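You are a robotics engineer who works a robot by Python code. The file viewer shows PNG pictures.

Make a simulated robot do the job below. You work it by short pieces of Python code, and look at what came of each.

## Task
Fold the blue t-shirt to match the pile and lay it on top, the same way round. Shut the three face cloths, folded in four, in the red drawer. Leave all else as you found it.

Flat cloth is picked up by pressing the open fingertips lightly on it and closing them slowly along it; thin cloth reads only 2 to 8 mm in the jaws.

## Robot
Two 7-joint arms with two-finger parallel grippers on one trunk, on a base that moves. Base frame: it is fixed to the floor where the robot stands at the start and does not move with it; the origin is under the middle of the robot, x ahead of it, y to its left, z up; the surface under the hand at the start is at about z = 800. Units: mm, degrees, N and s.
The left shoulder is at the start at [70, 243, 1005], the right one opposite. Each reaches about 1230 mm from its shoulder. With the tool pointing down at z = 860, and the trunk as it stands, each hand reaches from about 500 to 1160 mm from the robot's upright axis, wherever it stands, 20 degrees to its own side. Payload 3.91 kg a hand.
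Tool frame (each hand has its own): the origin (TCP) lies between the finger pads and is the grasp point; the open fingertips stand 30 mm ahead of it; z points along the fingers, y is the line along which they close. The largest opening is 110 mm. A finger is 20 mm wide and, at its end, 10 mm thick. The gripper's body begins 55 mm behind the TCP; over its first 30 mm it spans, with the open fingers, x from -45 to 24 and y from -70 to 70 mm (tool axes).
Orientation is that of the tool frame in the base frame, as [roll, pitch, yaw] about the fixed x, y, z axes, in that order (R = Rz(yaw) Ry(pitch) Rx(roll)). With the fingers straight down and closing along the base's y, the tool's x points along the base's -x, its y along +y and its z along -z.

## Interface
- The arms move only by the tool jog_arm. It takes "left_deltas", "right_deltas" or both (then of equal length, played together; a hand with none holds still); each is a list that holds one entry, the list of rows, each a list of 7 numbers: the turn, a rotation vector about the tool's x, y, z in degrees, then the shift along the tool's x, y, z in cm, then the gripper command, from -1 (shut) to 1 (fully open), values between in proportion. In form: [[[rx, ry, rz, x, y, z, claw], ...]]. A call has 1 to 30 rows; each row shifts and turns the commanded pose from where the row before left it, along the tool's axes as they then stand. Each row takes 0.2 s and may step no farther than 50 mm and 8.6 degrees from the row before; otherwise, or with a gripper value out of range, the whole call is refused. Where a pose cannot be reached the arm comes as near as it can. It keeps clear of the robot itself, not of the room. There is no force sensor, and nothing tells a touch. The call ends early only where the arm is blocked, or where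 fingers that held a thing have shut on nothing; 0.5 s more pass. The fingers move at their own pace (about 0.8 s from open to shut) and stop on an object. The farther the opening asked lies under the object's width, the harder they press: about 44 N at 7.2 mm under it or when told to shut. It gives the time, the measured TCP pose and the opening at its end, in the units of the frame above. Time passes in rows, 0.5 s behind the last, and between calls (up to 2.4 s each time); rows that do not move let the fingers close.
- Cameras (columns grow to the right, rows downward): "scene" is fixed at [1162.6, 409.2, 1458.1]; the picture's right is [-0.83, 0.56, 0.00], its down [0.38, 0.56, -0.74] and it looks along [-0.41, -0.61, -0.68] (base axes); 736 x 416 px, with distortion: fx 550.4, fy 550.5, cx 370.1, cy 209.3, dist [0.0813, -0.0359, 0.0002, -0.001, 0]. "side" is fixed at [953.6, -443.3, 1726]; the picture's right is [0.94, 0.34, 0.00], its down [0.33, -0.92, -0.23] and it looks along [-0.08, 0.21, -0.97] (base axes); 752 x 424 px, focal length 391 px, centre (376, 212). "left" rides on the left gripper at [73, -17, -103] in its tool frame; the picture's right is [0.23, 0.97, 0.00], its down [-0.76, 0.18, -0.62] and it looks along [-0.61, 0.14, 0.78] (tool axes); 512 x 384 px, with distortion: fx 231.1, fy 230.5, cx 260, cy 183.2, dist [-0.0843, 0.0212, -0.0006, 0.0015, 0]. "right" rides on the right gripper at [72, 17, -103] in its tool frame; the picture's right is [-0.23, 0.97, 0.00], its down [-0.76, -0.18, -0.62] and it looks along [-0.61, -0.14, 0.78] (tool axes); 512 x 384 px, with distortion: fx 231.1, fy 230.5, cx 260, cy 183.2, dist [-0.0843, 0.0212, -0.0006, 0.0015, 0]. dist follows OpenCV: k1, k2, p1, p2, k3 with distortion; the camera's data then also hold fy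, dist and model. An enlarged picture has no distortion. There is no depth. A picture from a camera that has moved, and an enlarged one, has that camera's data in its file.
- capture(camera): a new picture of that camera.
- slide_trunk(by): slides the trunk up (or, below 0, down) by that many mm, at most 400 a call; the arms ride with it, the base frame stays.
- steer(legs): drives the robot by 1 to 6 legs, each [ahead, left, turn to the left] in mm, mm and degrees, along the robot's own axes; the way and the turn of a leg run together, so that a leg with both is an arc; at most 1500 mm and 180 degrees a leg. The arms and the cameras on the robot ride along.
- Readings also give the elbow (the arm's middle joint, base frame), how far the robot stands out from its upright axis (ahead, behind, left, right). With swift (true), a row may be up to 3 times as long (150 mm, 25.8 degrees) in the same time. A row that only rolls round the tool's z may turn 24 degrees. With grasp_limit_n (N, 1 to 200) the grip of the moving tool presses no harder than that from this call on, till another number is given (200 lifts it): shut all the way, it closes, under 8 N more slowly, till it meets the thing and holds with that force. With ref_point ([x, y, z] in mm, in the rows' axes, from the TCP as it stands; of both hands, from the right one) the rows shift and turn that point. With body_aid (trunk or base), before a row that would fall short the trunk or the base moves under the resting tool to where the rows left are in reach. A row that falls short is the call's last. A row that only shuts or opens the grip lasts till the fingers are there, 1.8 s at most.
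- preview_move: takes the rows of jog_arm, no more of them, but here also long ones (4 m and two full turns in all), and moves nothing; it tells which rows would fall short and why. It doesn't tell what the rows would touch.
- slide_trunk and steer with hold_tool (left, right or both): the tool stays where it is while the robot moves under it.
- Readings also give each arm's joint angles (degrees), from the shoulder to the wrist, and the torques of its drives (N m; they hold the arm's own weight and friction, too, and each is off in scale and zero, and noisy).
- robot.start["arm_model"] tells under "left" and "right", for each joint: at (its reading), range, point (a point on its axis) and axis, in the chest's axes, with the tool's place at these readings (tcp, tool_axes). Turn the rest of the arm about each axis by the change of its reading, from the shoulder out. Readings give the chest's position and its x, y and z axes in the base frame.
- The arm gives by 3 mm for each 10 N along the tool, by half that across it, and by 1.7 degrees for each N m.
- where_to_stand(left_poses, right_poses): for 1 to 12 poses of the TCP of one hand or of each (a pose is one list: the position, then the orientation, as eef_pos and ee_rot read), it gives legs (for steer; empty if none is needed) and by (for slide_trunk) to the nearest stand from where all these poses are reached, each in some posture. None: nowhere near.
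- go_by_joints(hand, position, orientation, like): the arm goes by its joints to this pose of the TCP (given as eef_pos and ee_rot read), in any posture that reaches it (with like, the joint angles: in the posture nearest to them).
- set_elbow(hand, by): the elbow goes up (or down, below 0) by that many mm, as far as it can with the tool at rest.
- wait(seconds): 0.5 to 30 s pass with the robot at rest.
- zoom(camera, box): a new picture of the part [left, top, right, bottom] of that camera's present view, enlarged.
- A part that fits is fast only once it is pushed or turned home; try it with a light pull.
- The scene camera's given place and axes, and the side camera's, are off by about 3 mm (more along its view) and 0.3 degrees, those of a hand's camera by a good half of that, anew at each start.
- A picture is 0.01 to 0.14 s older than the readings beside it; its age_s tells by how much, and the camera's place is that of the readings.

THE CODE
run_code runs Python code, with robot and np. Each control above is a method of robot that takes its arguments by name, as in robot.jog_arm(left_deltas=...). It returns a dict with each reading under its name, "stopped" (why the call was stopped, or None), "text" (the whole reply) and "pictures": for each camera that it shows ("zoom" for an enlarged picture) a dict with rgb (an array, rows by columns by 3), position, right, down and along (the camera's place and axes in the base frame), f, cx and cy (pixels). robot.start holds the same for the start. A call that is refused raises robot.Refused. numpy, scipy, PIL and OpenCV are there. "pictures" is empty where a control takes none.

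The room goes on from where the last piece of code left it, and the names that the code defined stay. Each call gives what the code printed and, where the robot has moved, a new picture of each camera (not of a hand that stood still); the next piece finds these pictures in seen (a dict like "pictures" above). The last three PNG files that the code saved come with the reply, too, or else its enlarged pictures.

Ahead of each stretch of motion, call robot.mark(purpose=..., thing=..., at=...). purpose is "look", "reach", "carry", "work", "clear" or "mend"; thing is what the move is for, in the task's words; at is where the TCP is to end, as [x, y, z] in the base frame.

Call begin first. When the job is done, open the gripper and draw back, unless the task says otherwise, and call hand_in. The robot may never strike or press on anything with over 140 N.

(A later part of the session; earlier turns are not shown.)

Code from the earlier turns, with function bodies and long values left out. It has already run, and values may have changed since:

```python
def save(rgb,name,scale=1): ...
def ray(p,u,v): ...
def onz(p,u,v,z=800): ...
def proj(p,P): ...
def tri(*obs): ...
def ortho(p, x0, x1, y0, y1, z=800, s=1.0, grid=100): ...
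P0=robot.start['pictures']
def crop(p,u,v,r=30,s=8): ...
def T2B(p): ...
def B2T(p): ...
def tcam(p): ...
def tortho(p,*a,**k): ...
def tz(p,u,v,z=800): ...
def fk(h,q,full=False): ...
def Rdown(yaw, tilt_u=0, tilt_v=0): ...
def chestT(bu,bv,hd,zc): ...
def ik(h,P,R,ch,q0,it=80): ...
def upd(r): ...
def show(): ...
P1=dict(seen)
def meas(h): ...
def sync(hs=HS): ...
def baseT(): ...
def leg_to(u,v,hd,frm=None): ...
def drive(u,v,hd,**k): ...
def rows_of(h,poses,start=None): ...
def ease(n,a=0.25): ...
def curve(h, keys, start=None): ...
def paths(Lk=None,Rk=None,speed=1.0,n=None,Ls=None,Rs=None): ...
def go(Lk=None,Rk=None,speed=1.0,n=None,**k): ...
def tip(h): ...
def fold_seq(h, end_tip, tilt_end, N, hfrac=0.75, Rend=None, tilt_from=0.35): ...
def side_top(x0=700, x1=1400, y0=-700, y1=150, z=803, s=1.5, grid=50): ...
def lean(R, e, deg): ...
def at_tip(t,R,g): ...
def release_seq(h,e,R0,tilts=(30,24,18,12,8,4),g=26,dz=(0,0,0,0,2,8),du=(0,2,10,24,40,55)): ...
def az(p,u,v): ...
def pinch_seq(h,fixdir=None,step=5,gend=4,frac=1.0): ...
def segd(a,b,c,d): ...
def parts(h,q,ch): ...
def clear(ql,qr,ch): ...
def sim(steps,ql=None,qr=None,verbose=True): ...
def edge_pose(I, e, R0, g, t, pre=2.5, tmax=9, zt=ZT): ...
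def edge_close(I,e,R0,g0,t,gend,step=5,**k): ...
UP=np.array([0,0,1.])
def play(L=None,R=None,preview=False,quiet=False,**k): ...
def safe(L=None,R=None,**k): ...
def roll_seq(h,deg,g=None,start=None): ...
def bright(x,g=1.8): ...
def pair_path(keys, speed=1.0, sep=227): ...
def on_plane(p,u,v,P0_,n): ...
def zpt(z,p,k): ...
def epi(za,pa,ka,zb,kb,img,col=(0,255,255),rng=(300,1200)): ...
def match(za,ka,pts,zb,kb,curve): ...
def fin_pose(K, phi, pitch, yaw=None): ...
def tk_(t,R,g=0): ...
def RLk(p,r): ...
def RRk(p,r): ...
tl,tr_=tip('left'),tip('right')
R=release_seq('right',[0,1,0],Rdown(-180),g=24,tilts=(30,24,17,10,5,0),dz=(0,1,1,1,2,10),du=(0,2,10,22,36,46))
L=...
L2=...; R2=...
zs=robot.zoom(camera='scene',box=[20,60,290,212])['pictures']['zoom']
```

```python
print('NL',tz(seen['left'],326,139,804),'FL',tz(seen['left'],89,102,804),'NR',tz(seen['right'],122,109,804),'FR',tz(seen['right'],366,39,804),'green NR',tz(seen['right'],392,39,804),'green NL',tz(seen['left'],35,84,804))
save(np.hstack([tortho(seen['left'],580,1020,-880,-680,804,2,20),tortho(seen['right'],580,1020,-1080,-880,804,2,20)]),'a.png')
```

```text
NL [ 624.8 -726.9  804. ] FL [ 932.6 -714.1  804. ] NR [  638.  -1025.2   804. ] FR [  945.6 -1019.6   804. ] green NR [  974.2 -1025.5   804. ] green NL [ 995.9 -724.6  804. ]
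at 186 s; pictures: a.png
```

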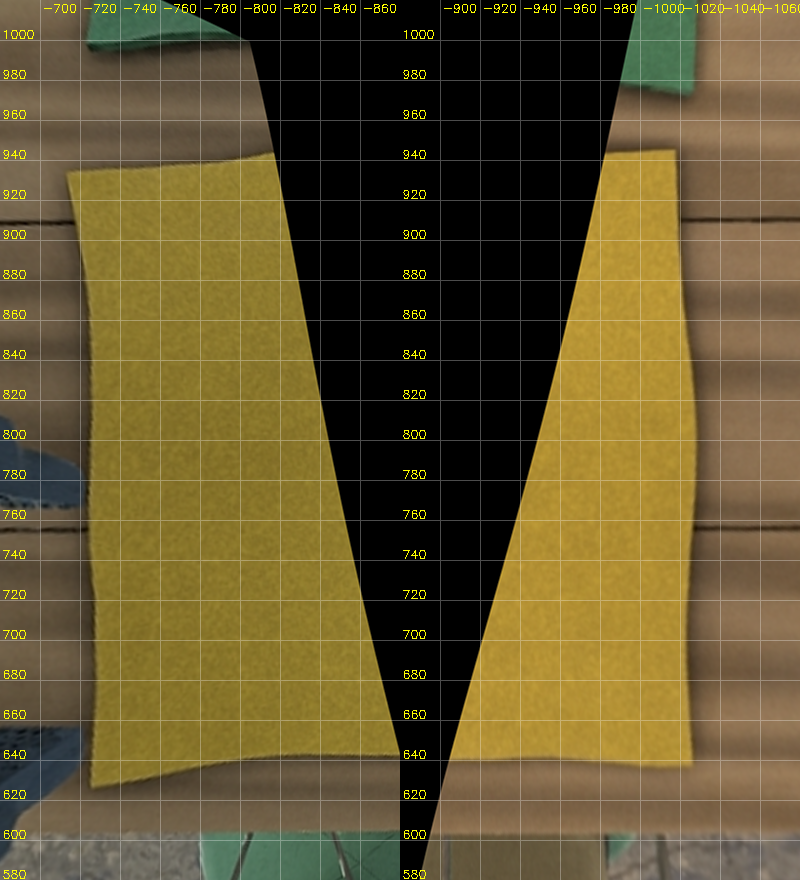

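```python
eN=[-1,0,0];RL=Rdown(90);RR=Rdown(-90)
IL=(668,-749);IR=(676,-1003)
def approach(IL,IR,e,RL_,RR_,g,t,via=None,**k):
    pl,rl=edge_pose(IL,e,RL_,g,t,**k);pr,rr=edge_pose(IR,e,RR_,g,t,**k)
    vl,vr=via or ([],[])
    L,R=paths(vl+[(pl+UP*45,rl,g),(pl+UP*12,rl,g)],vr+[(pr+UP*45,rr,g),(pr+UP*12,rr,g)],speed=0.85)
    L2,R2=paths([(pl,rl,g)],[(pr,rr,g)],Ls=L[-1],Rs=R[-1],n=3)
    return L+L2,R+R2
robot.mark(purpose='reach',thing='the yellow face cloth, near corners',at=T2B([654,-1003,832]).tolist())
r=safe(*approach(IL,IR,eN,RL,RR,44,3.6))
```

```text
11 rows: left hand would fall short: row 4 (row 4: joint 4 at its end (1 is at the shoulder); short by 23.0 mm and 1.0 degrees; another posture of the arm reaches the last pose; with body_aid the robot looks for a place from which the rows are in reach)
at 186 s; pictures: scene, side
```

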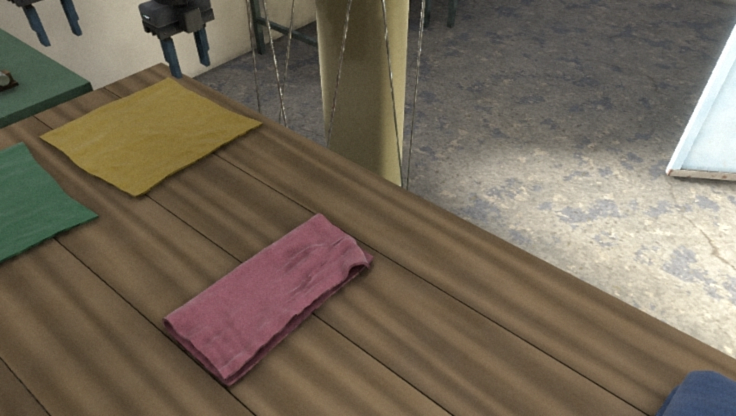

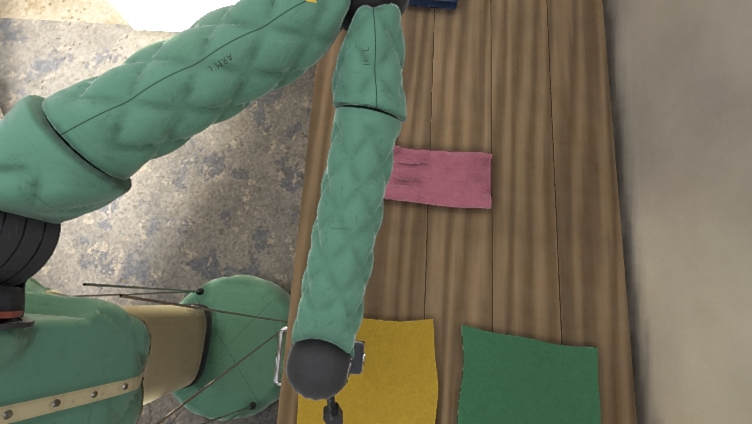

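```python
pl,rl=edge_pose(IL,eN,RL,44,3.6);pr,rr=edge_pose(IR,eN,RR,44,3.6)
L,R=paths([(pl+[42,-8,55],RL,44),(pl+[4,0,14],rl,44)],[(pr+[52,-8,55],RR,44),(pr+[4,0,14],rr,44)],speed=0.8)
L2,R2=paths([(pl,rl,44)],[(pr,rr,44)],Ls=L[-1],Rs=R[-1],n=3)
r=safe(L+L2,R+R2)
```

```text
10 rows: every row is in reach
left T [ 644.2 -749.3  833.2] rot [-176.4, 0.1, -74.2] gap 41.9 elbowT [ 726.6 -288.5 1195. ] q [77.4, 43.9, -122.6, 140.6, -133.2, 74.1, 16.9]
right T [  653.3 -1003.5   832.1] rot [176.3, 0.0, 105.8] gap 45.0 elbowT [  691.2 -1486.1  1142. ] q [68.3, 45.3, -111.7, 139.1, -132.8, 80.0, 11.1]
base T [ 251.6 -880.7] -0.6 chest z 1303.3 stopped None t 188.4
left meas-cmd [ 0.2 -0.3  3.6] [ 0.1  0.2 -0.2] tq [18.81, 1.94, 3.59, 8.57, 0.29, -0.55, -0.29]
right meas-cmd [ 1.3 -0.5  2.5] [ 0.   0.1 -0.2] tq [26.78, 4.62, 9.33, 6.17, 0.42, -0.54, 0.17]
at 188 s; pictures: scene, right, left, side
```

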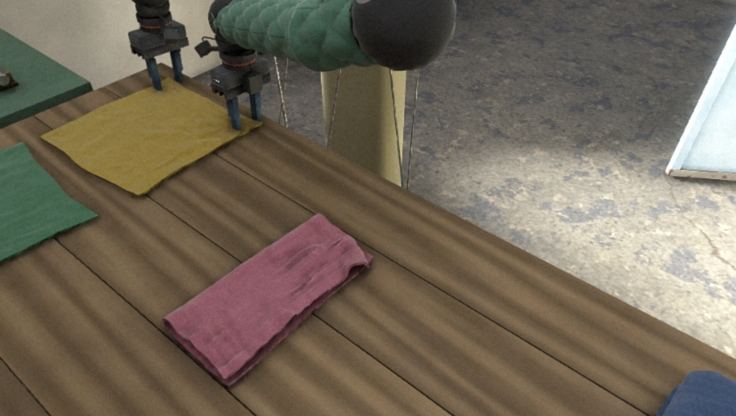

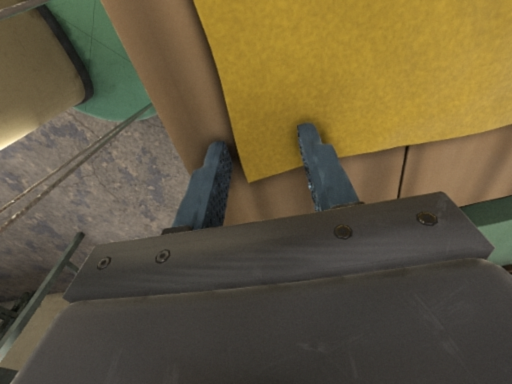

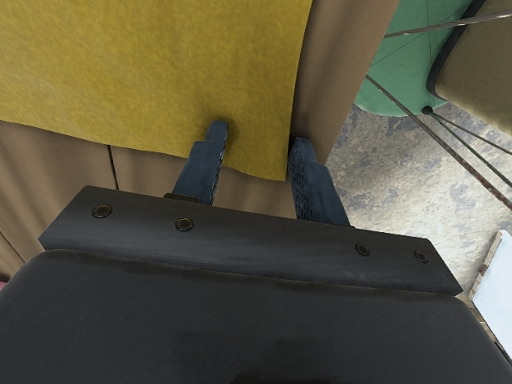

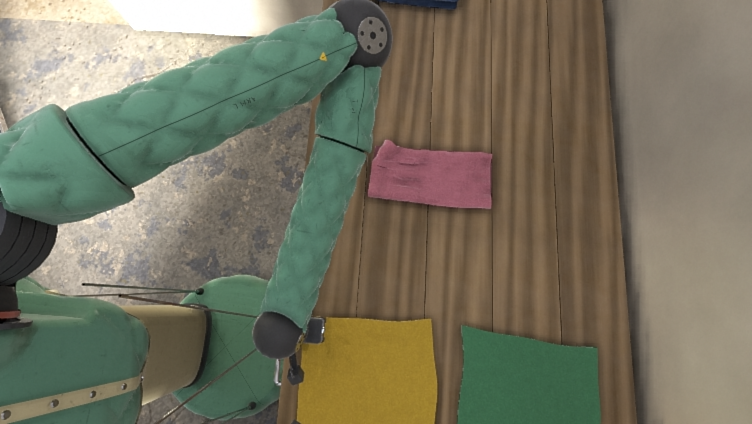

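```python
robot.mark(purpose='work',thing='pinch the yellow face cloth',at=T2B([672,-1003,833]).tolist())
r=safe(edge_close(IL,eN,RL,42,3.8,7,pre=2.0),edge_close(IR,eN,RR,44,3.8,7))
zs=robot.zoom(camera='scene',box=[20,60,290,212])['pictures']['zoom']
save(np.hstack([tortho(zs,580,1000,-1080,-680,804,1.6,50),side_top(580,1000,-950,-680,804,1.6,50)]),'a.png')
```

```text
8 rows: every row is in reach
left T [ 659.7 -749.7  834. ] rot [-171.0, 0.0, -74.1] gap 5.0 elbowT [ 726.4 -289.4 1192. ] q [77.0, 43.9, -122.4, 140.7, -138.8, 76.0, 18.5]
right T [  667.8 -1002.4   832.2] rot [170.7, -0.1, 106.2] gap 6.2 elbowT [  691.2 -1486.1  1139. ] q [68.0, 45.2, -111.9, 139.3, -138.9, 81.0, 12.1]
base T [ 251.6 -880.7] -0.6 chest z 1303.1 stopped None t 194.9
left meas-cmd [-0.1 -0.7  3.1] [-0.  -0.  -0.1] tq [19.94, 3.11, 5.44, 8.75, 0.26, 0.48, -0.33]
right meas-cmd [-0.1  0.6  1.8] [ 0.1 -0.3  0.2] tq [28.59, 6.5, 11.19, 4.43, -0.3, 0.29, 0.17]
at 196 s; pictures: scene, right, left, side, a.png
```

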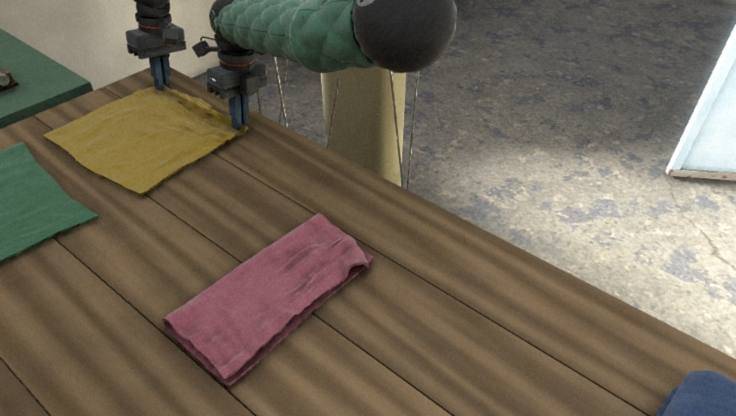

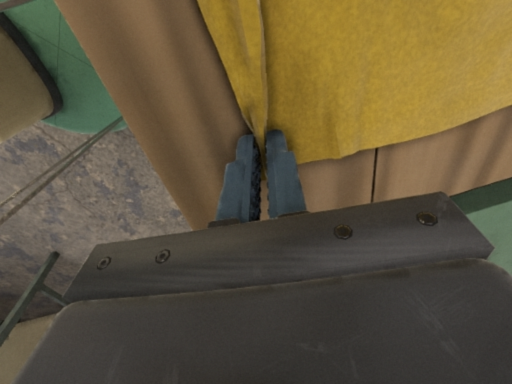

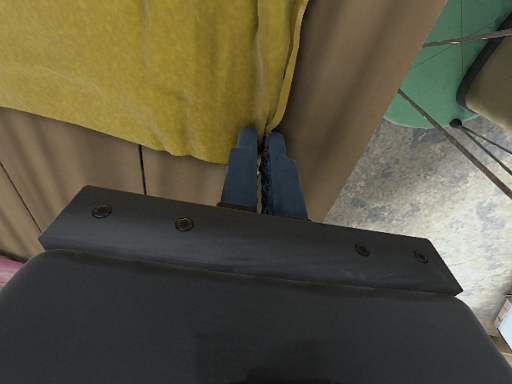

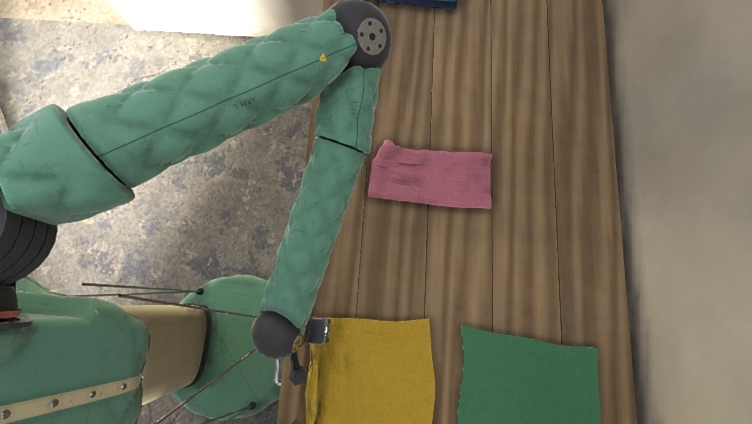

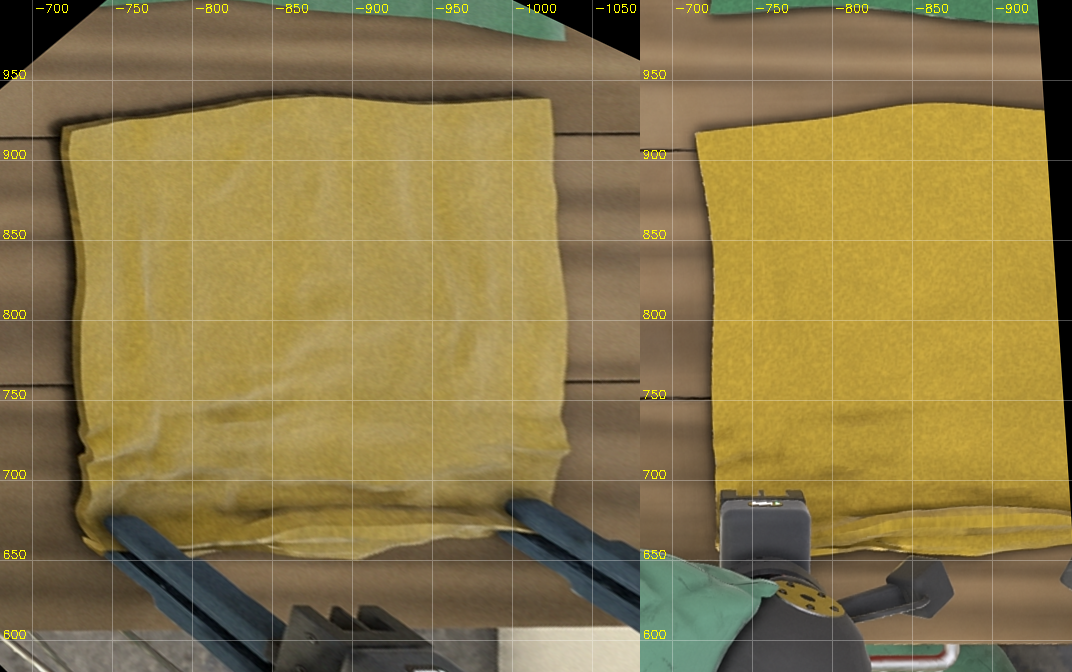

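```python
L=fold_seq('left',[880,-738,818],44,17,hfrac=0.75,tilt_from=0);R=fold_seq('right',[891,-996,818],44,17,hfrac=0.75,tilt_from=0)
robot.mark(purpose='work',thing='fold the yellow face cloth in half',at=T2B(R[-1][0]).tolist())
r=safe(L,R)
zs=robot.zoom(camera='scene',box=[0,60,290,224])['pictures']['zoom'];save(bright(zs['rgb'],1.3),'a.png',1.6)
```

```text
17 rows: every row is in reach
left T [ 897.7 -737.2  843.4] rot [145.2, -2.5, -73.0] gap 4.7 elbowT [ 770.8 -337.5 1225. ] q [81.5, 37.9, -111.2, 98.4, -69.1, 80.3, -35.0]
right T [ 909.3 -994.9  843.1] rot [-145.1, 1.2, 106.3] gap 5.9 elbowT [  768.6 -1401.1  1169. ] q [74.1, 34.2, -100.5, 95.1, -75.6, 90.0, -30.6]
base T [ 251.6 -880.7] -0.6 chest z 1303.1 stopped None t 200.6
left meas-cmd [ 0.5 -0.3  0.8] [-0.5 -0.2  0.2] tq [31.42, 2.37, 13.57, 1.52, 0.3, 1.31, -0.49]
right meas-cmd [1.1 0.4 0.5] [ 0.1 -0.1 -0.2] tq [46.03, 4.8, 18.72, -0.07, -0.02, 0.85, 0.26]
at 201 s; pictures: scene, right, left, side, a.png
```

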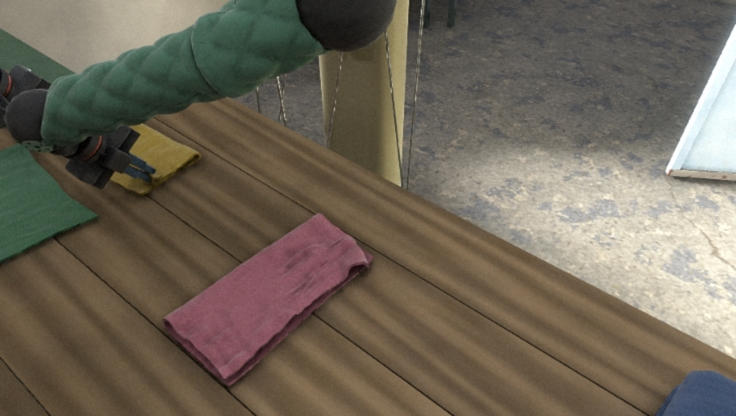

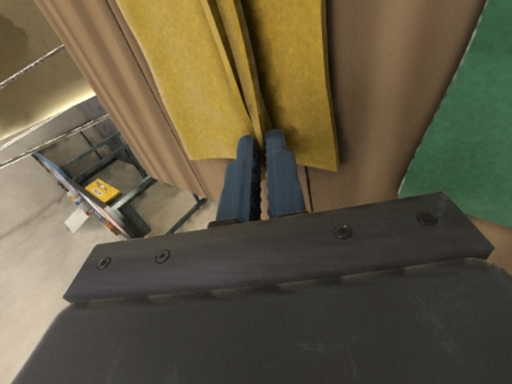

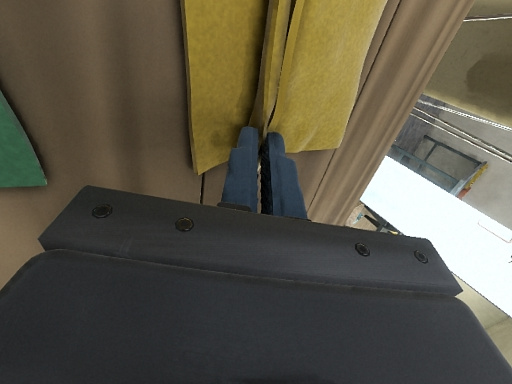

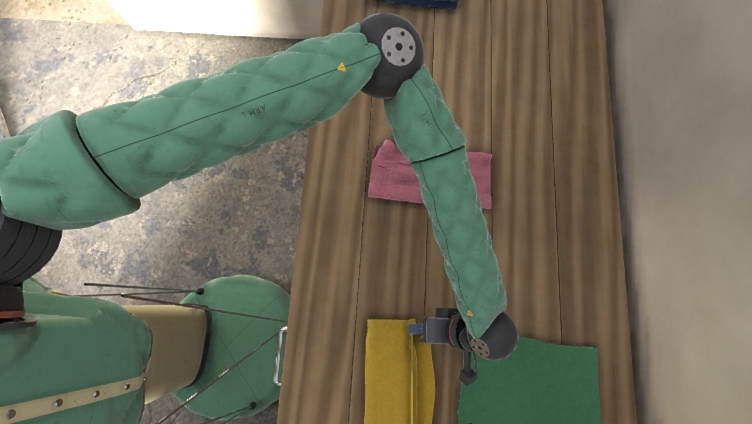

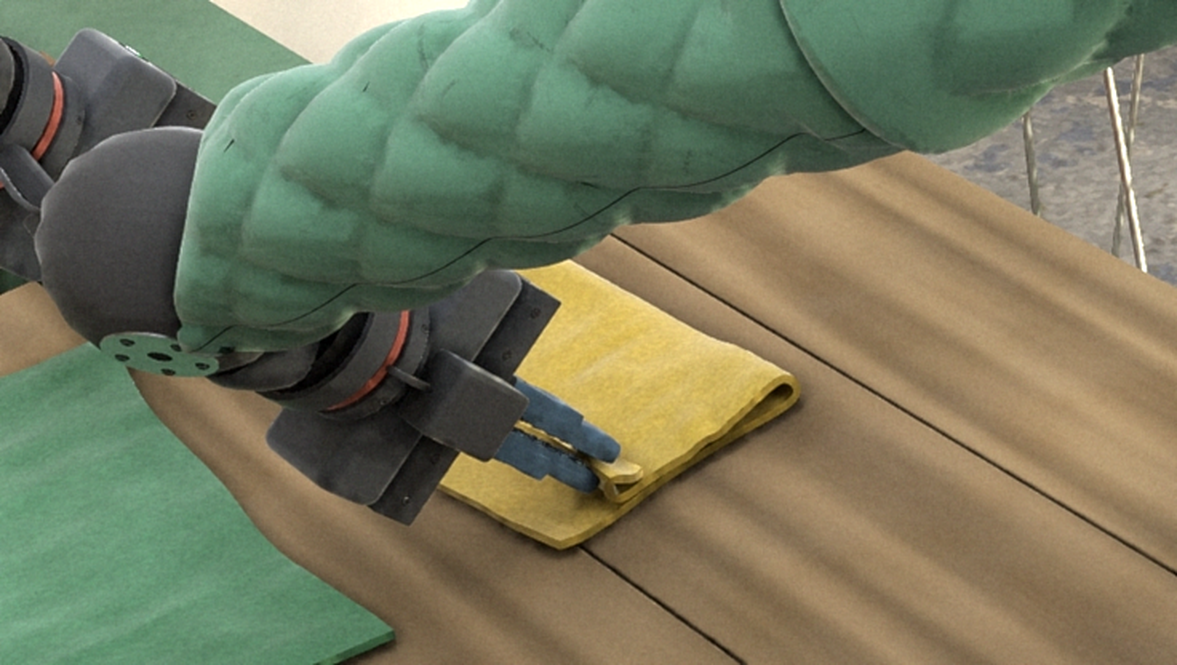

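```python
robot.mark(purpose='clear',thing='the yellow face cloth',at=T2B([1200,-1030,950]).tolist())
kw=dict(tilts=(30,24,17,10,4,0),g=30,dz=(0,0,-2,-4,-4,2),du=(0,2,10,24,42,58))
L=release_seq('left',[1,0,0],RL,**kw);R=release_seq('right',[1,0,0],RR,**kw)
L2,R2=paths([([985,-745,900],RL,44),([1215,-768,950],RL,44)],[([995,-1002,900],RR,44),([1195,-1028,950],RR,44)],Ls=L[-1],Rs=R[-1])
r=safe(L+L2,R+R2)
zs=robot.zoom(camera='scene',box=[20,60,290,212])['pictures']['zoom'];save(bright(zs['rgb'],1.3),'a.png',1.6)
```

```text
14 rows: every row is in reach
left T [1214.6 -769.2  951.2] rot [179.7, 0.1, -74.0] gap 42.8 elbowT [ 836.5 -453.1 1288. ] q [89.7, 24.2, -106.9, 69.8, -84.6, 73.7, -44.6]
right T [ 1195.1 -1027.5   951.1] rot [-179.8, 0.0, 106.1] gap 45.0 elbowT [  811.7 -1352.1  1247. ] q [84.1, 28.4, -96.7, 74.0, -92.8, 79.1, -44.4]
base T [ 251.6 -880.7] -0.6 chest z 1300.9 stopped None t 203.9
left meas-cmd [-0.4 -1.2  1.2] [0.1 0.3 0. ] tq [39.5, -0.23, 14.65, -4.23, 0.23, -0.19, -0.25]
right meas-cmd [0.1 0.5 1.1] [-0.   0.2  0.1] tq [55.14, 0.59, 20.54, -2.52, -0.19, 0.02, 0.1]
at 204 s; pictures: scene, right, left, side, a.png
```

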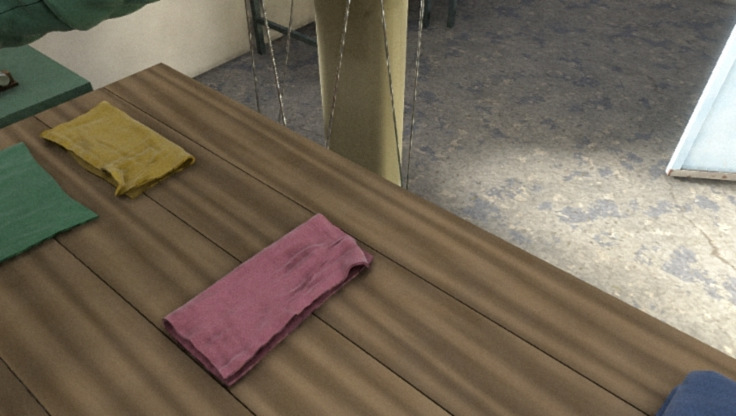

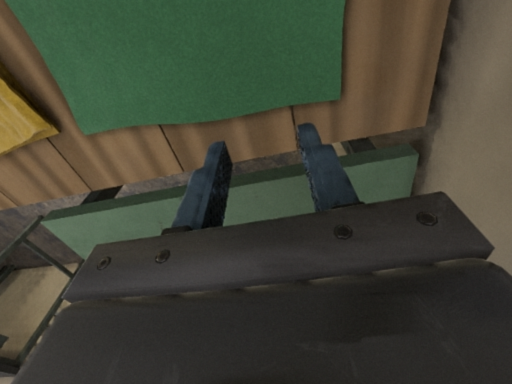

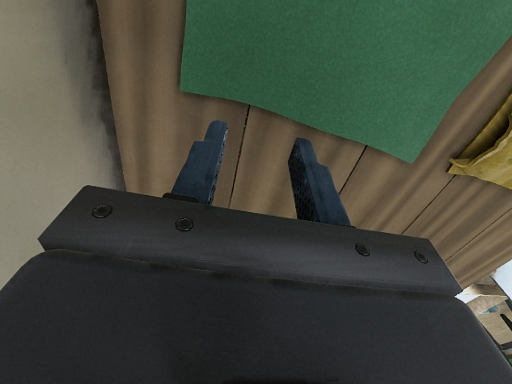

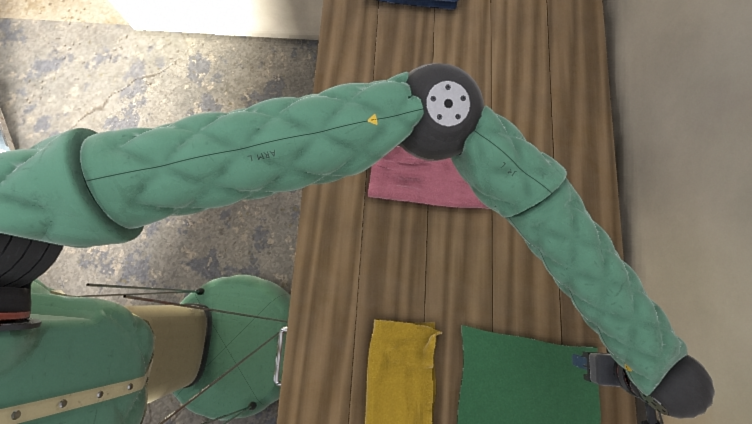

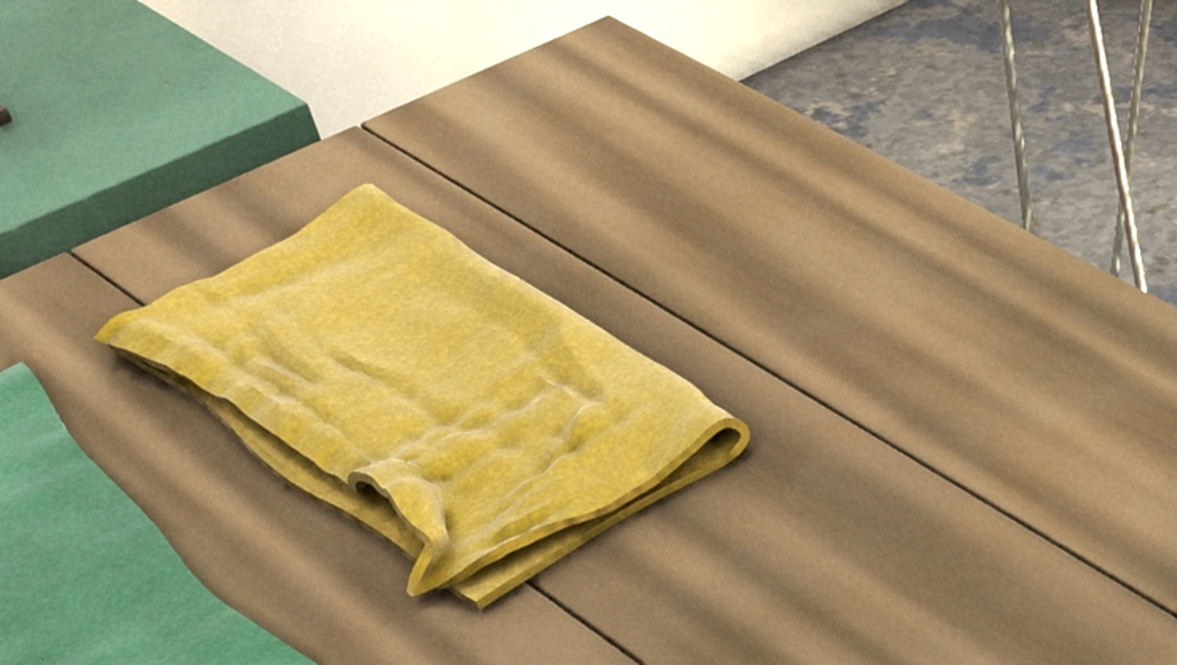

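```python
FLc=tz(seen['left'],180,91,804);NLc=tz(seen['left'],412,163,804);FRc=tz(seen['right'],340,99,804);NRc=tz(seen['right'],85,134,804)
print(FLc,NLc,FRc,NRc)
save(np.hstack([tortho(seen['left'],940,1340,-880,-680,804,2,20),tortho(seen['right'],940,1340,-1080,-880,804,2,20)]),'a.png')
eF=[1,0,0]
IL=(FLc[0]-38,FLc[1]-22);IR=(FRc[0]+2-38,FRc[1]+22);print(IL,IR)
r=play(*approach(IL,IR,eF,RL,RR,44,3.8),preview=True)
```

```text
[1298.6 -750.9  804. ] [ 995.3 -726.5  804. ] [ 1275.7 -1054.2   804. ] [  970.3 -1024.9   804. ]
(np.float64(1260.6), np.float64(-772.9)) (np.float64(1239.7), np.float64(-1032.2))
7 rows: every row is in reach
at 204 s; pictures: scene, side, a.png
```

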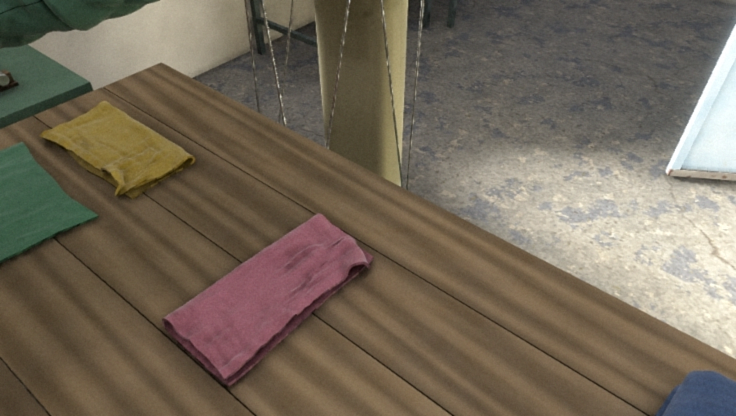

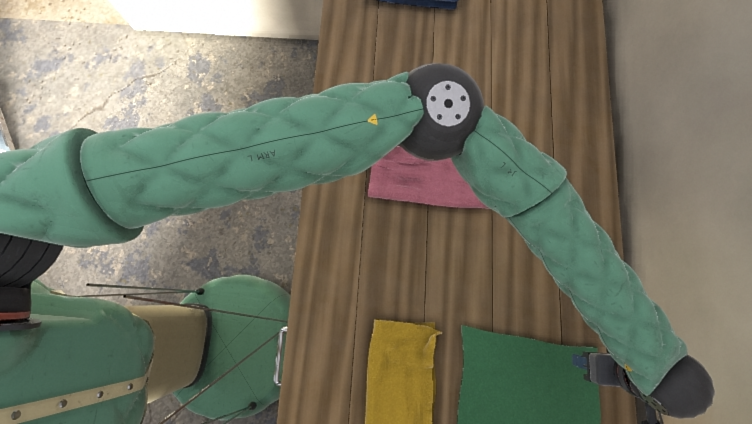

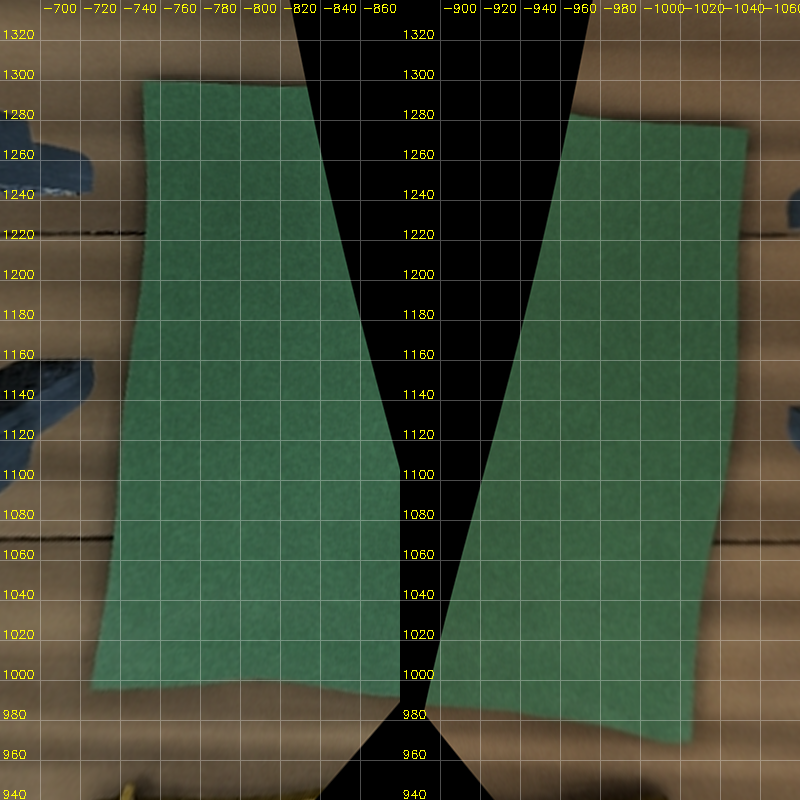

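```python
eF=np.array([np.cos(np.radians(-5)),np.sin(np.radians(-5)),0]);RLg=Rdown(85);RRg=Rdown(-95)
IL=(1260,-771);IR=(1239,-1028)
robot.mark(purpose='reach',thing='the green face cloth, far corners',at=T2B([1262,-1030,832]).tolist())
pl,rl=edge_pose(IL,eF,RLg,44,3.8);pr,rr=edge_pose(IR,eF,RRg,44,3.8)
L,R=paths([(pl+[-4,0,45],rl,44),(pl+UP*12,rl,44)],[(pr+[-4,0,45],rr,44),(pr+UP*12,rr,44)],speed=0.6)
L2,R2=paths([(pl,rl,44)],[(pr,rr,44)],Ls=L[-1],Rs=R[-1],n=3)
r=safe(L+L2,R+R2)
if r and not r['stopped']:
    robot.mark(purpose='work',thing='pinch the green face cloth',at=T2B([1245,-1029,833]).tolist())
    r=safe(edge_close(IL,eF,RLg,44,3.8,7,tmax=7,step=4.5),edge_close(IR,eF,RRg,44,3.8,7,tmax=7,step=4.5))
    save(side_top(900,1340,-930,-680,804,2,20),'a.png')
```

```text
8 rows: every row is in reach
left T [1284.8 -774.1  831.9] rot [176.1, -0.1, -79.0] gap 42.5 elbowT [ 854.  -573.6 1194. ] q [79.4, 11.1, -105.2, 39.7, -81.9, 73.9, -66.0]
right T [ 1263.3 -1029.7   832.2] rot [-176.1, 0.1, 101.2] gap 45.0 elbowT [  835.5 -1247.6  1176. ] q [76.7, 16.7, -96.5, 47.5, -90.7, 76.5, -54.2]
base T [ 251.6 -880.7] -0.6 chest z 1301.1 stopped None t 205.8
left meas-cmd [ 0.8 -1.   2.2] [-0.1 -0.1  0. ] tq [38.69, -0.65, 6.82, -2.22, 0.43, 0.04, -0.24]
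right meas-cmd [0.3 0.4 2.5] [-0.1 -0.1  0.2] tq [55.32, 0.93, 13.64, -2.54, -0.02, 0.11, 0.16]
8 rows: every row is in reach
left T [1268.  -772.7  832.9] rot [172.9, 0.2, -79.2] gap 4.3 elbowT [ 853.3 -565.1 1195. ] q [79.6, 12.1, -105.3, 42.1, -81.3, 76.7, -65.1]
right T [ 1247.1 -1028.6   832.8] rot [-173.3, -0.1, 101.2] gap 7.8 elbowT [  832.7 -1257.2  1175. ] q [76.5, 17.8, -96.2, 49.7, -89.5, 78.6, -53.5]
base T [ 251.6 -880.7] -0.6 chest z 1301.0 stopped None t 212.7
left meas-cmd [ 0.9 -1.1  2.3] [ 0.2  0.1 -0.2] tq [39.01, -0.45, 6.27, -3.21, 0.44, 0.1, -0.37]
right meas-cmd [1.  0.  2.2] [ 0.1 -0.3  0.2] tq [54.31, 0.87, 13.63, -2.4, -0.01, 0.34, 0.17]
at 213 s; pictures: scene, right, left, side, a.png
```

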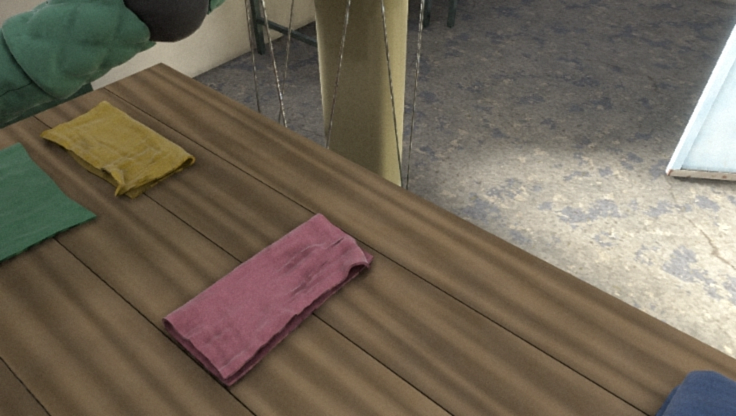

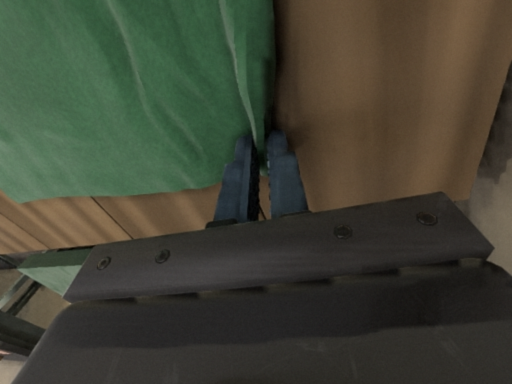

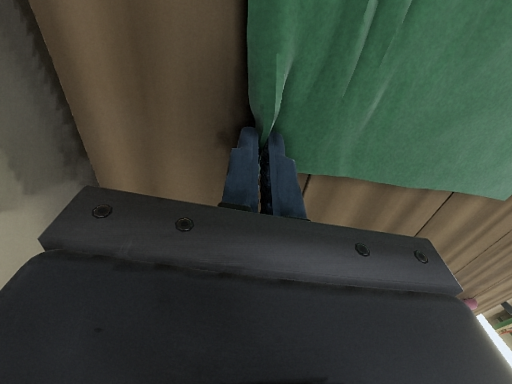

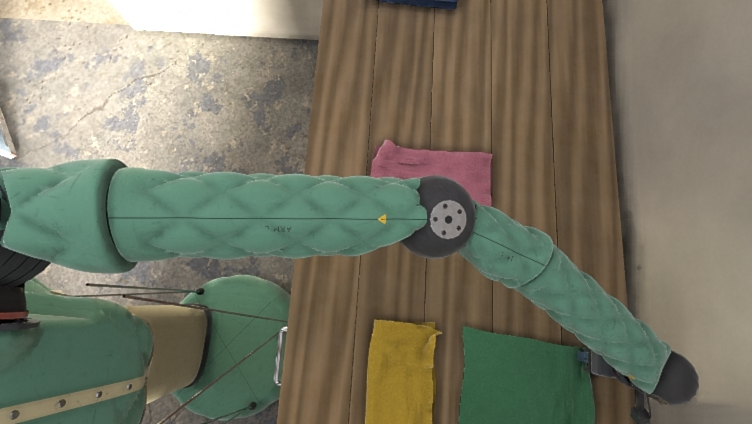

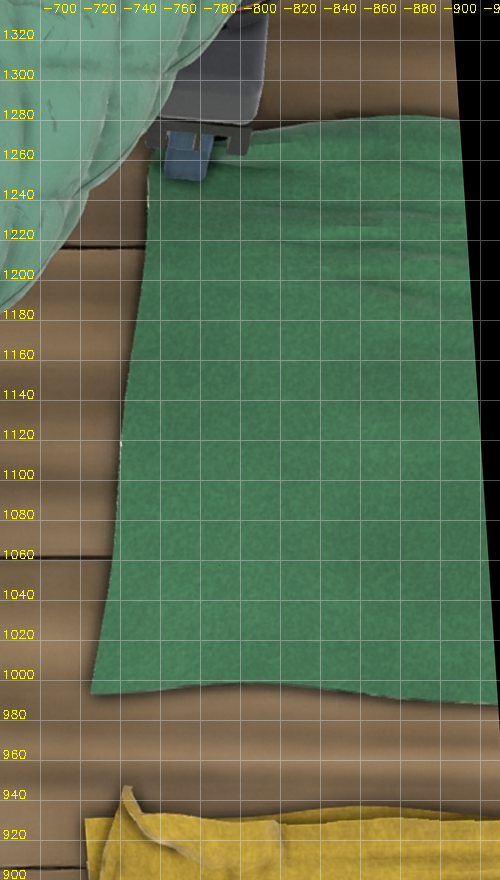

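```python
L=fold_seq('left',[1043,-751,818],40,17,hfrac=0.75,tilt_from=0.1);R=fold_seq('right',[1019,-1008,818],40,17,hfrac=0.75,tilt_from=0.1)
robot.mark(purpose='work',thing='fold the green face cloth in half',at=T2B(R[-1][0]).tolist())
r=safe(L,R)
save(side_top(900,1340,-930,-680,806,2,20),'a.png')
```

```text
17 rows: every row is in reach
left T [1026.4 -749.7  843.2] rot [-146.8, -0.1, -79.3] gap 3.7 elbowT [ 761.9 -321.5 1239. ] q [83.7, 39.8, -116.0, 109.3, -144.2, 57.1, -0.9]
right T [ 1002.6 -1005.8   843.5] rot [146.9, 0.1, 101.0] gap 3.7 elbowT [  745.3 -1442.3  1187. ] q [76.0, 39.4, -106.8, 111.1, -146.2, 69.4, 4.0]
base T [ 251.6 -880.7] -0.6 chest z 1302.9 stopped None t 216.6
left meas-cmd [-0.3 -0.2  0. ] [ 0.  -0.2 -0.2] tq [30.32, 1.27, 14.41, 3.88, 0.1, 0.06, -0.39]
right meas-cmd [-0.1  0.7  0.3] [ 0.  -0.1  0. ] tq [43.55, 2.01, 19.02, 1.59, -0.59, 0.2, 0.21]
at 217 s; pictures: scene, right, left, side, a.png
```

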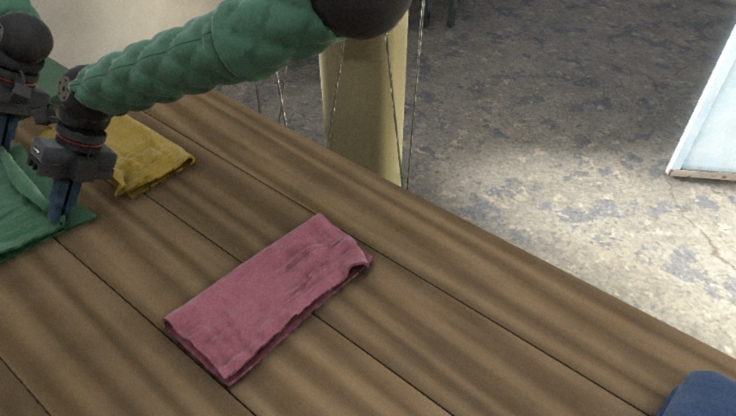

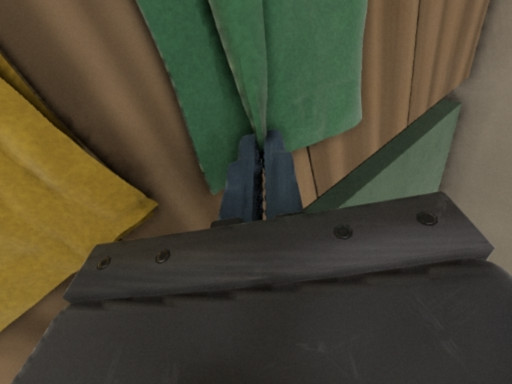

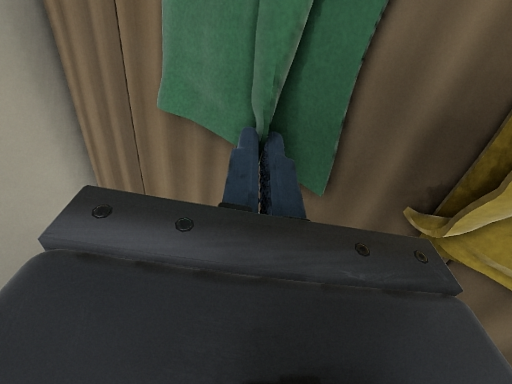

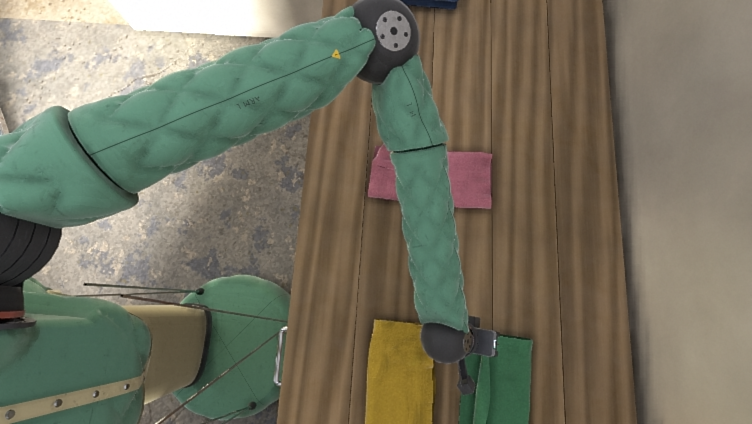

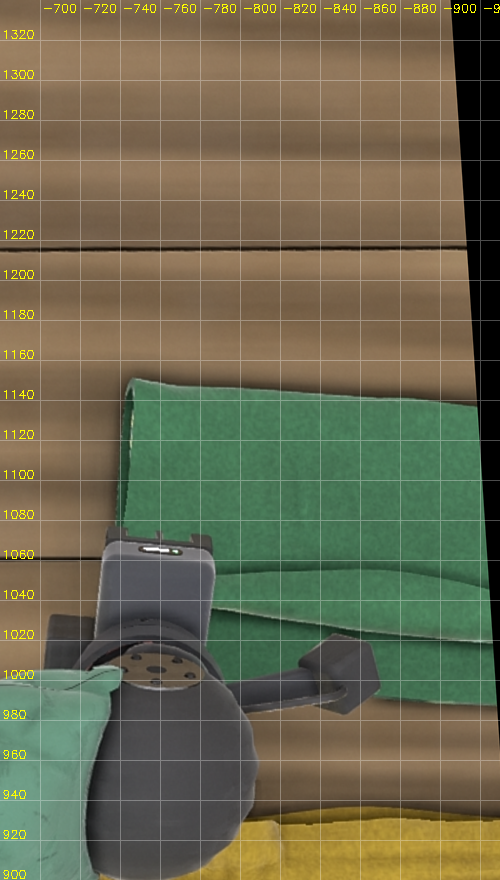

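```python
zh=robot.zoom(camera='side',box=[250,310,330,400])['pictures']['zoom']
save(np.hstack([crop(P0['right'],185,115,60,6),crop(P1['right'],208,80,60,6)]),'a.png')
save(zh['rgb'],'b.png',1.5)
```

```text
at 217 s; pictures: a.png, b.png
```

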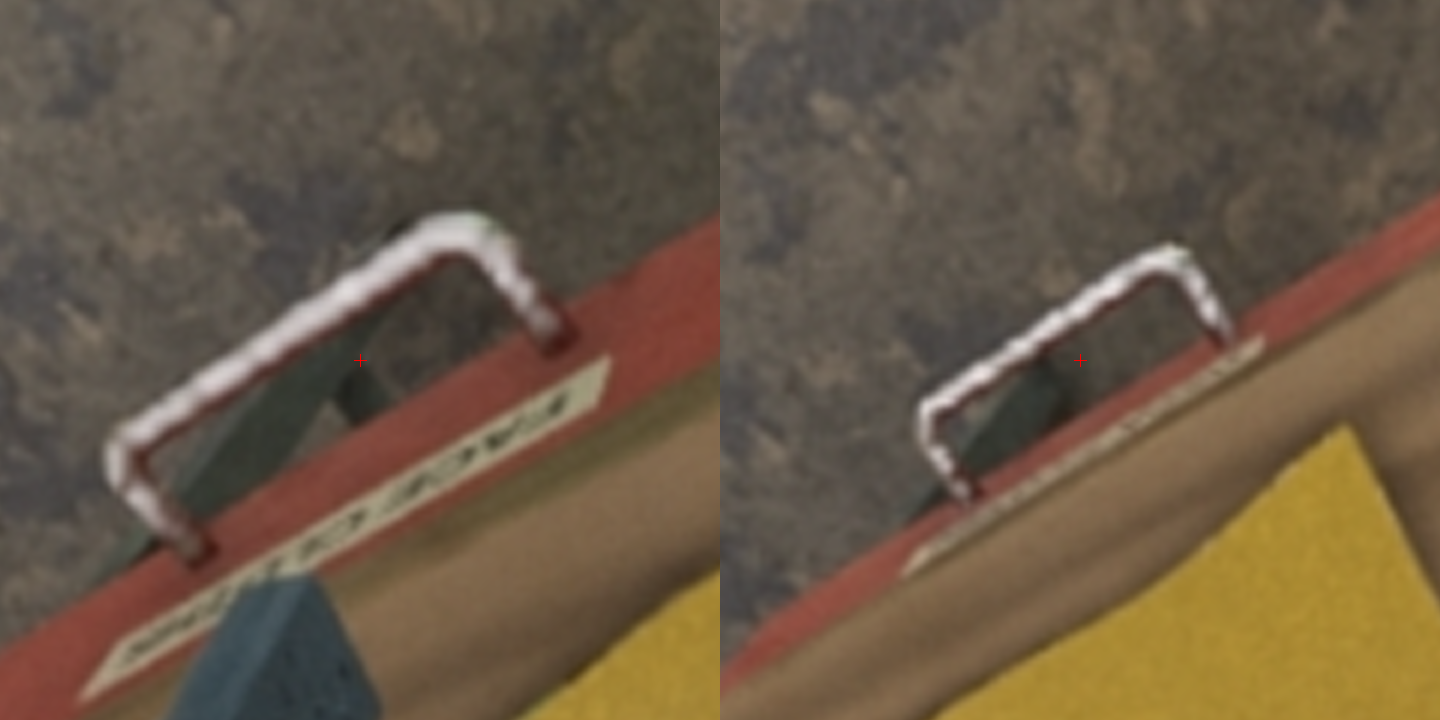

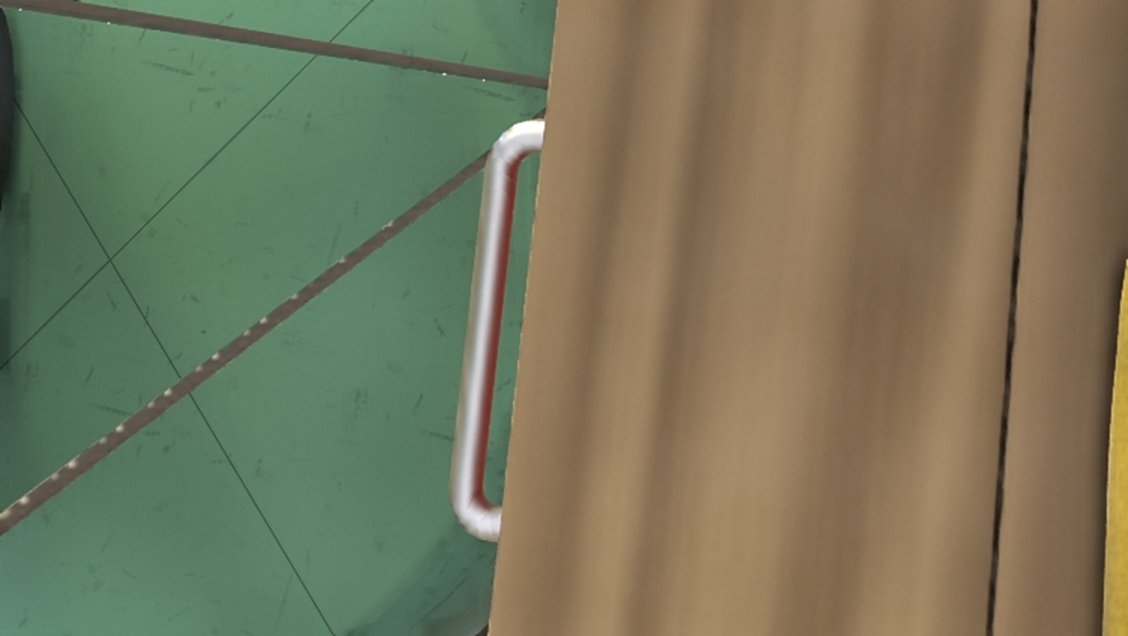

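```python
def c0(x,y): return (P0['right'],185-60+x/6,115-60+y/6)
def c1(x,y): return (P1['right'],208-60+(x-720)/6,80-60+y/6)
for nm,o in (('bendL',[c0(462,232),c1(1170,258),zpt(zh,(511,146),1.5)]),('bendR',[c0(125,455),c1(930,417),zpt(zh,(473,515),1.5)]),('footL',[c0(558,332),c1(1229,340)]),('footR',[c0(198,550),c1(969,495)]),
             ('front low L',[(P0['right'],300,61),(P1['right'],288,43)]),('label',[c0(609,357),c1(1263,336)])):
    X,e=tri(*o);print(nm,B2T(X),e)
for q in [(300,61),(313,78),(110,180),(88,204)]: print(q,on_plane(P0['right'],*q,[603,0,0],[1,0,0]))
```

```text
bendL [ 561.8 -771.   688.1] [0.6, 2.0, 1.4]
bendR [ 563.  -894.8  684.3] [1.2, 3.2, 2.3]
footL [ 600.  -769.1  675.5] [1.4, 1.4]
footR [ 596.5 -896.3  689.1] [0.2, 0.2]
front low L [ 609.5 -617.8  613.2] [1.4, 1.4]
label [ 599.4 -747.1  720.3] [0.1, 0.1]
(300, 61) [ 603.  -620.8  642.5]
(313, 78) [ 603.  -620.4  750.9]
(110, 180) [  603.  -1039.9   687.4]
(88, 204) [  603.  -1056.2   749.6]
at 217 s; pictures: none, as the robot has not moved
```

```python
robot.mark(purpose='clear',thing='the green face cloth',at=T2B([880,-1050,960]).tolist())
kw=dict(tilts=(29,23,17,10,4,0),g=30,dz=(0,0,0,-1,0,6),du=(0,2,10,24,42,58))
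L=release_seq('left',-eF,RLg,**kw);R=release_seq('right',-eF,RRg,**kw)
L2,R2=paths([([950,-715,910],RLg,44),([800,-350,1060],RLg,44)],[([930,-1005,905],RRg,40),([860,-1090,970],RRg,36)],Ls=L[-1],Rs=R[-1])
r=safe(L+L2,R+R2)
st2=(230,-320,-25,1303)
RH=lean(Rdown(-90),[-1,0,0],60)
q=sim([('a',st2,([950,-60,1060],Rdown(60)),([600,-800,900],lean(Rdown(-100),[-1,0,0],25))),('pre',st2,([950,-60,1060],Rdown(60)),([480,-833,735],RH)),('bar',st2,([950,-60,1060],Rdown(60)),([552,-833,690],RH)),('out',st2,([950,-60,1060],Rdown(60)),([232,-833,690],RH)),
 ('up',st2,([950,-60,1060],Rdown(60)),([400,-833,900],Rdown(-120))),('yel',st2,([950,-60,1060],Rdown(60)),([850,-870,838],Rdown(-180))),('grn',st2,([950,-60,1060],Rdown(60)),([1065,-885,838],Rdown(-185))),
 ('hi',st2,([950,-60,1060],Rdown(60)),([520,-750,1000],Rdown(-180))),('in',st2,([950,-60,1060],Rdown(60)),([500,-800,690],Rdown(-180))),('in2',st2,([950,-60,1060],Rdown(60)),([370,-800,690],Rdown(-180))),('hi2',st2,([950,-60,1060],Rdown(60)),([370,-680,950],Rdown(-180))),('pink',st2,([950,-60,1060],Rdown(60)),([912,-375,838],Rdown(-90)))])
```

```text
20 rows: every row is in reach
left T [ 800.5 -349.7 1060.9] rot [-179.9, 0.0, -79.0] gap 43.7 elbowT [ 362.1  -97.6 1300. ] q [106.0, 90.7, -112.0, 124.9, -94.0, 84.8, -60.0]
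right T [  860.3 -1089.9   970.5] rot [179.8, 0.1, 101.0] gap 36.9 elbowT [  664.5 -1542.9  1270. ] q [85.3, 54.1, -102.0, 124.9, -102.0, 78.6, -13.2]
base T [ 251.6 -880.7] -0.6 chest z 1305.2 stopped None t 222.0
left meas-cmd [0.5 0.3 0.9] [-0.  -0.1  0. ] tq [10.96, -6.78, 14.6, 1.09, 0.37, -0.43, -0.42]
right meas-cmd [0.3 0.1 0.5] [-0.1 -0.2  0. ] tq [35.82, 1.39, 18.6, 0.35, -0.27, 0.08, 0.24]
a        errs 0 0 clear 355 L [ 106.   90. -112.  123.  -94.   85.  -62.] [ 657.  343. 1298.] R [  76.   71. -109.  136. -138.   56.  -25.] [  164. -1109.  1243.]
pre      errs 0 0 clear 355 L [ 106.   90. -112.  123.  -94.   85.  -62.] [ 657.  343. 1298.] R [ -38.   48.   -6.  124. -162.   15.  -74.] [-157. -848.  994.]
bar      errs 0 0 clear 355 L [ 106.   90. -112.  123.  -94.   85.  -62.] [ 657.  343. 1298.] R [ -25.   44.  -15.  116. -162.   17.  -75.] [ -90. -850.  934.]
out      errs 0 81 clear 355 L [ 106.   90. -112.  123.  -94.   85.  -62.] [ 657.  343. 1298.] R [ -64.   47.    8.  119. -162.  -13.  -79.] [-260. -803. 1112.]
up       errs 0 15 clear 355 L [ 106.   90. -112.  123.  -94.   85.  -62.] [ 657.  343. 1298.] R [ -26.   65.    1.  142. -124.   93.  -39.] [ -77. -986. 1081.]
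yel      errs 0 0 clear 355 L [ 106.   90. -112.  123.  -94.   85.  -62.] [ 657.  343. 1298.] R [  31.   24.  -28.   92. -145.  109.    3.] [ 368. -875.  893.]
grn      errs 0 0 clear 355 L [ 106.   90. -112.  123.  -94.   85.  -62.] [ 657.  343. 1298.] R [  53.    8.  -32.   51. -150.   97.   -1.] [ 570. -814. 1003.]
hi       errs 0 21 clear 355 L [ 106.   90. -112.  123.  -94.   85.  -62.] [ 657.  343. 1298.] R [  21.   55.  -30.  142. -114.  113.   40.] [  141. -1023.  1009.]
in       errs 0 0 clear 355 L [ 106.   90. -112.  123.  -94.   85.  -62.] [ 657.  343. 1298.] R [   1.   55.  -40.  122. -140.   82.   24.] [  41. -975.  975.]
in2      errs 0 0 clear 355 L [ 106.   90. -112.  123.  -94.   85.  -62.] [ 657.  343. 1298.] R [ -14.   68.  -38.  129. -143.   70.   29.] [  -41. -1006.  1078.]
hi2      errs 0 190 clear 355 L [ 106.   90. -112.  123.  -94.   85.  -62.] [ 657.  343. 1298.] R [  -6.   72.  -30.  142. -129.   96.   47.] [  -13. -1037.  1118.]
pink     errs 0 0 clear 212 L [ 106.   90. -112.  123.  -94.   85.  -62.] [ 657.  343. 1298.] R [  50.    3.  -73.   89. -131.  100.  -39.] [ 576. -741.  964.]
at 222 s; pictures: scene, right, left, side
```

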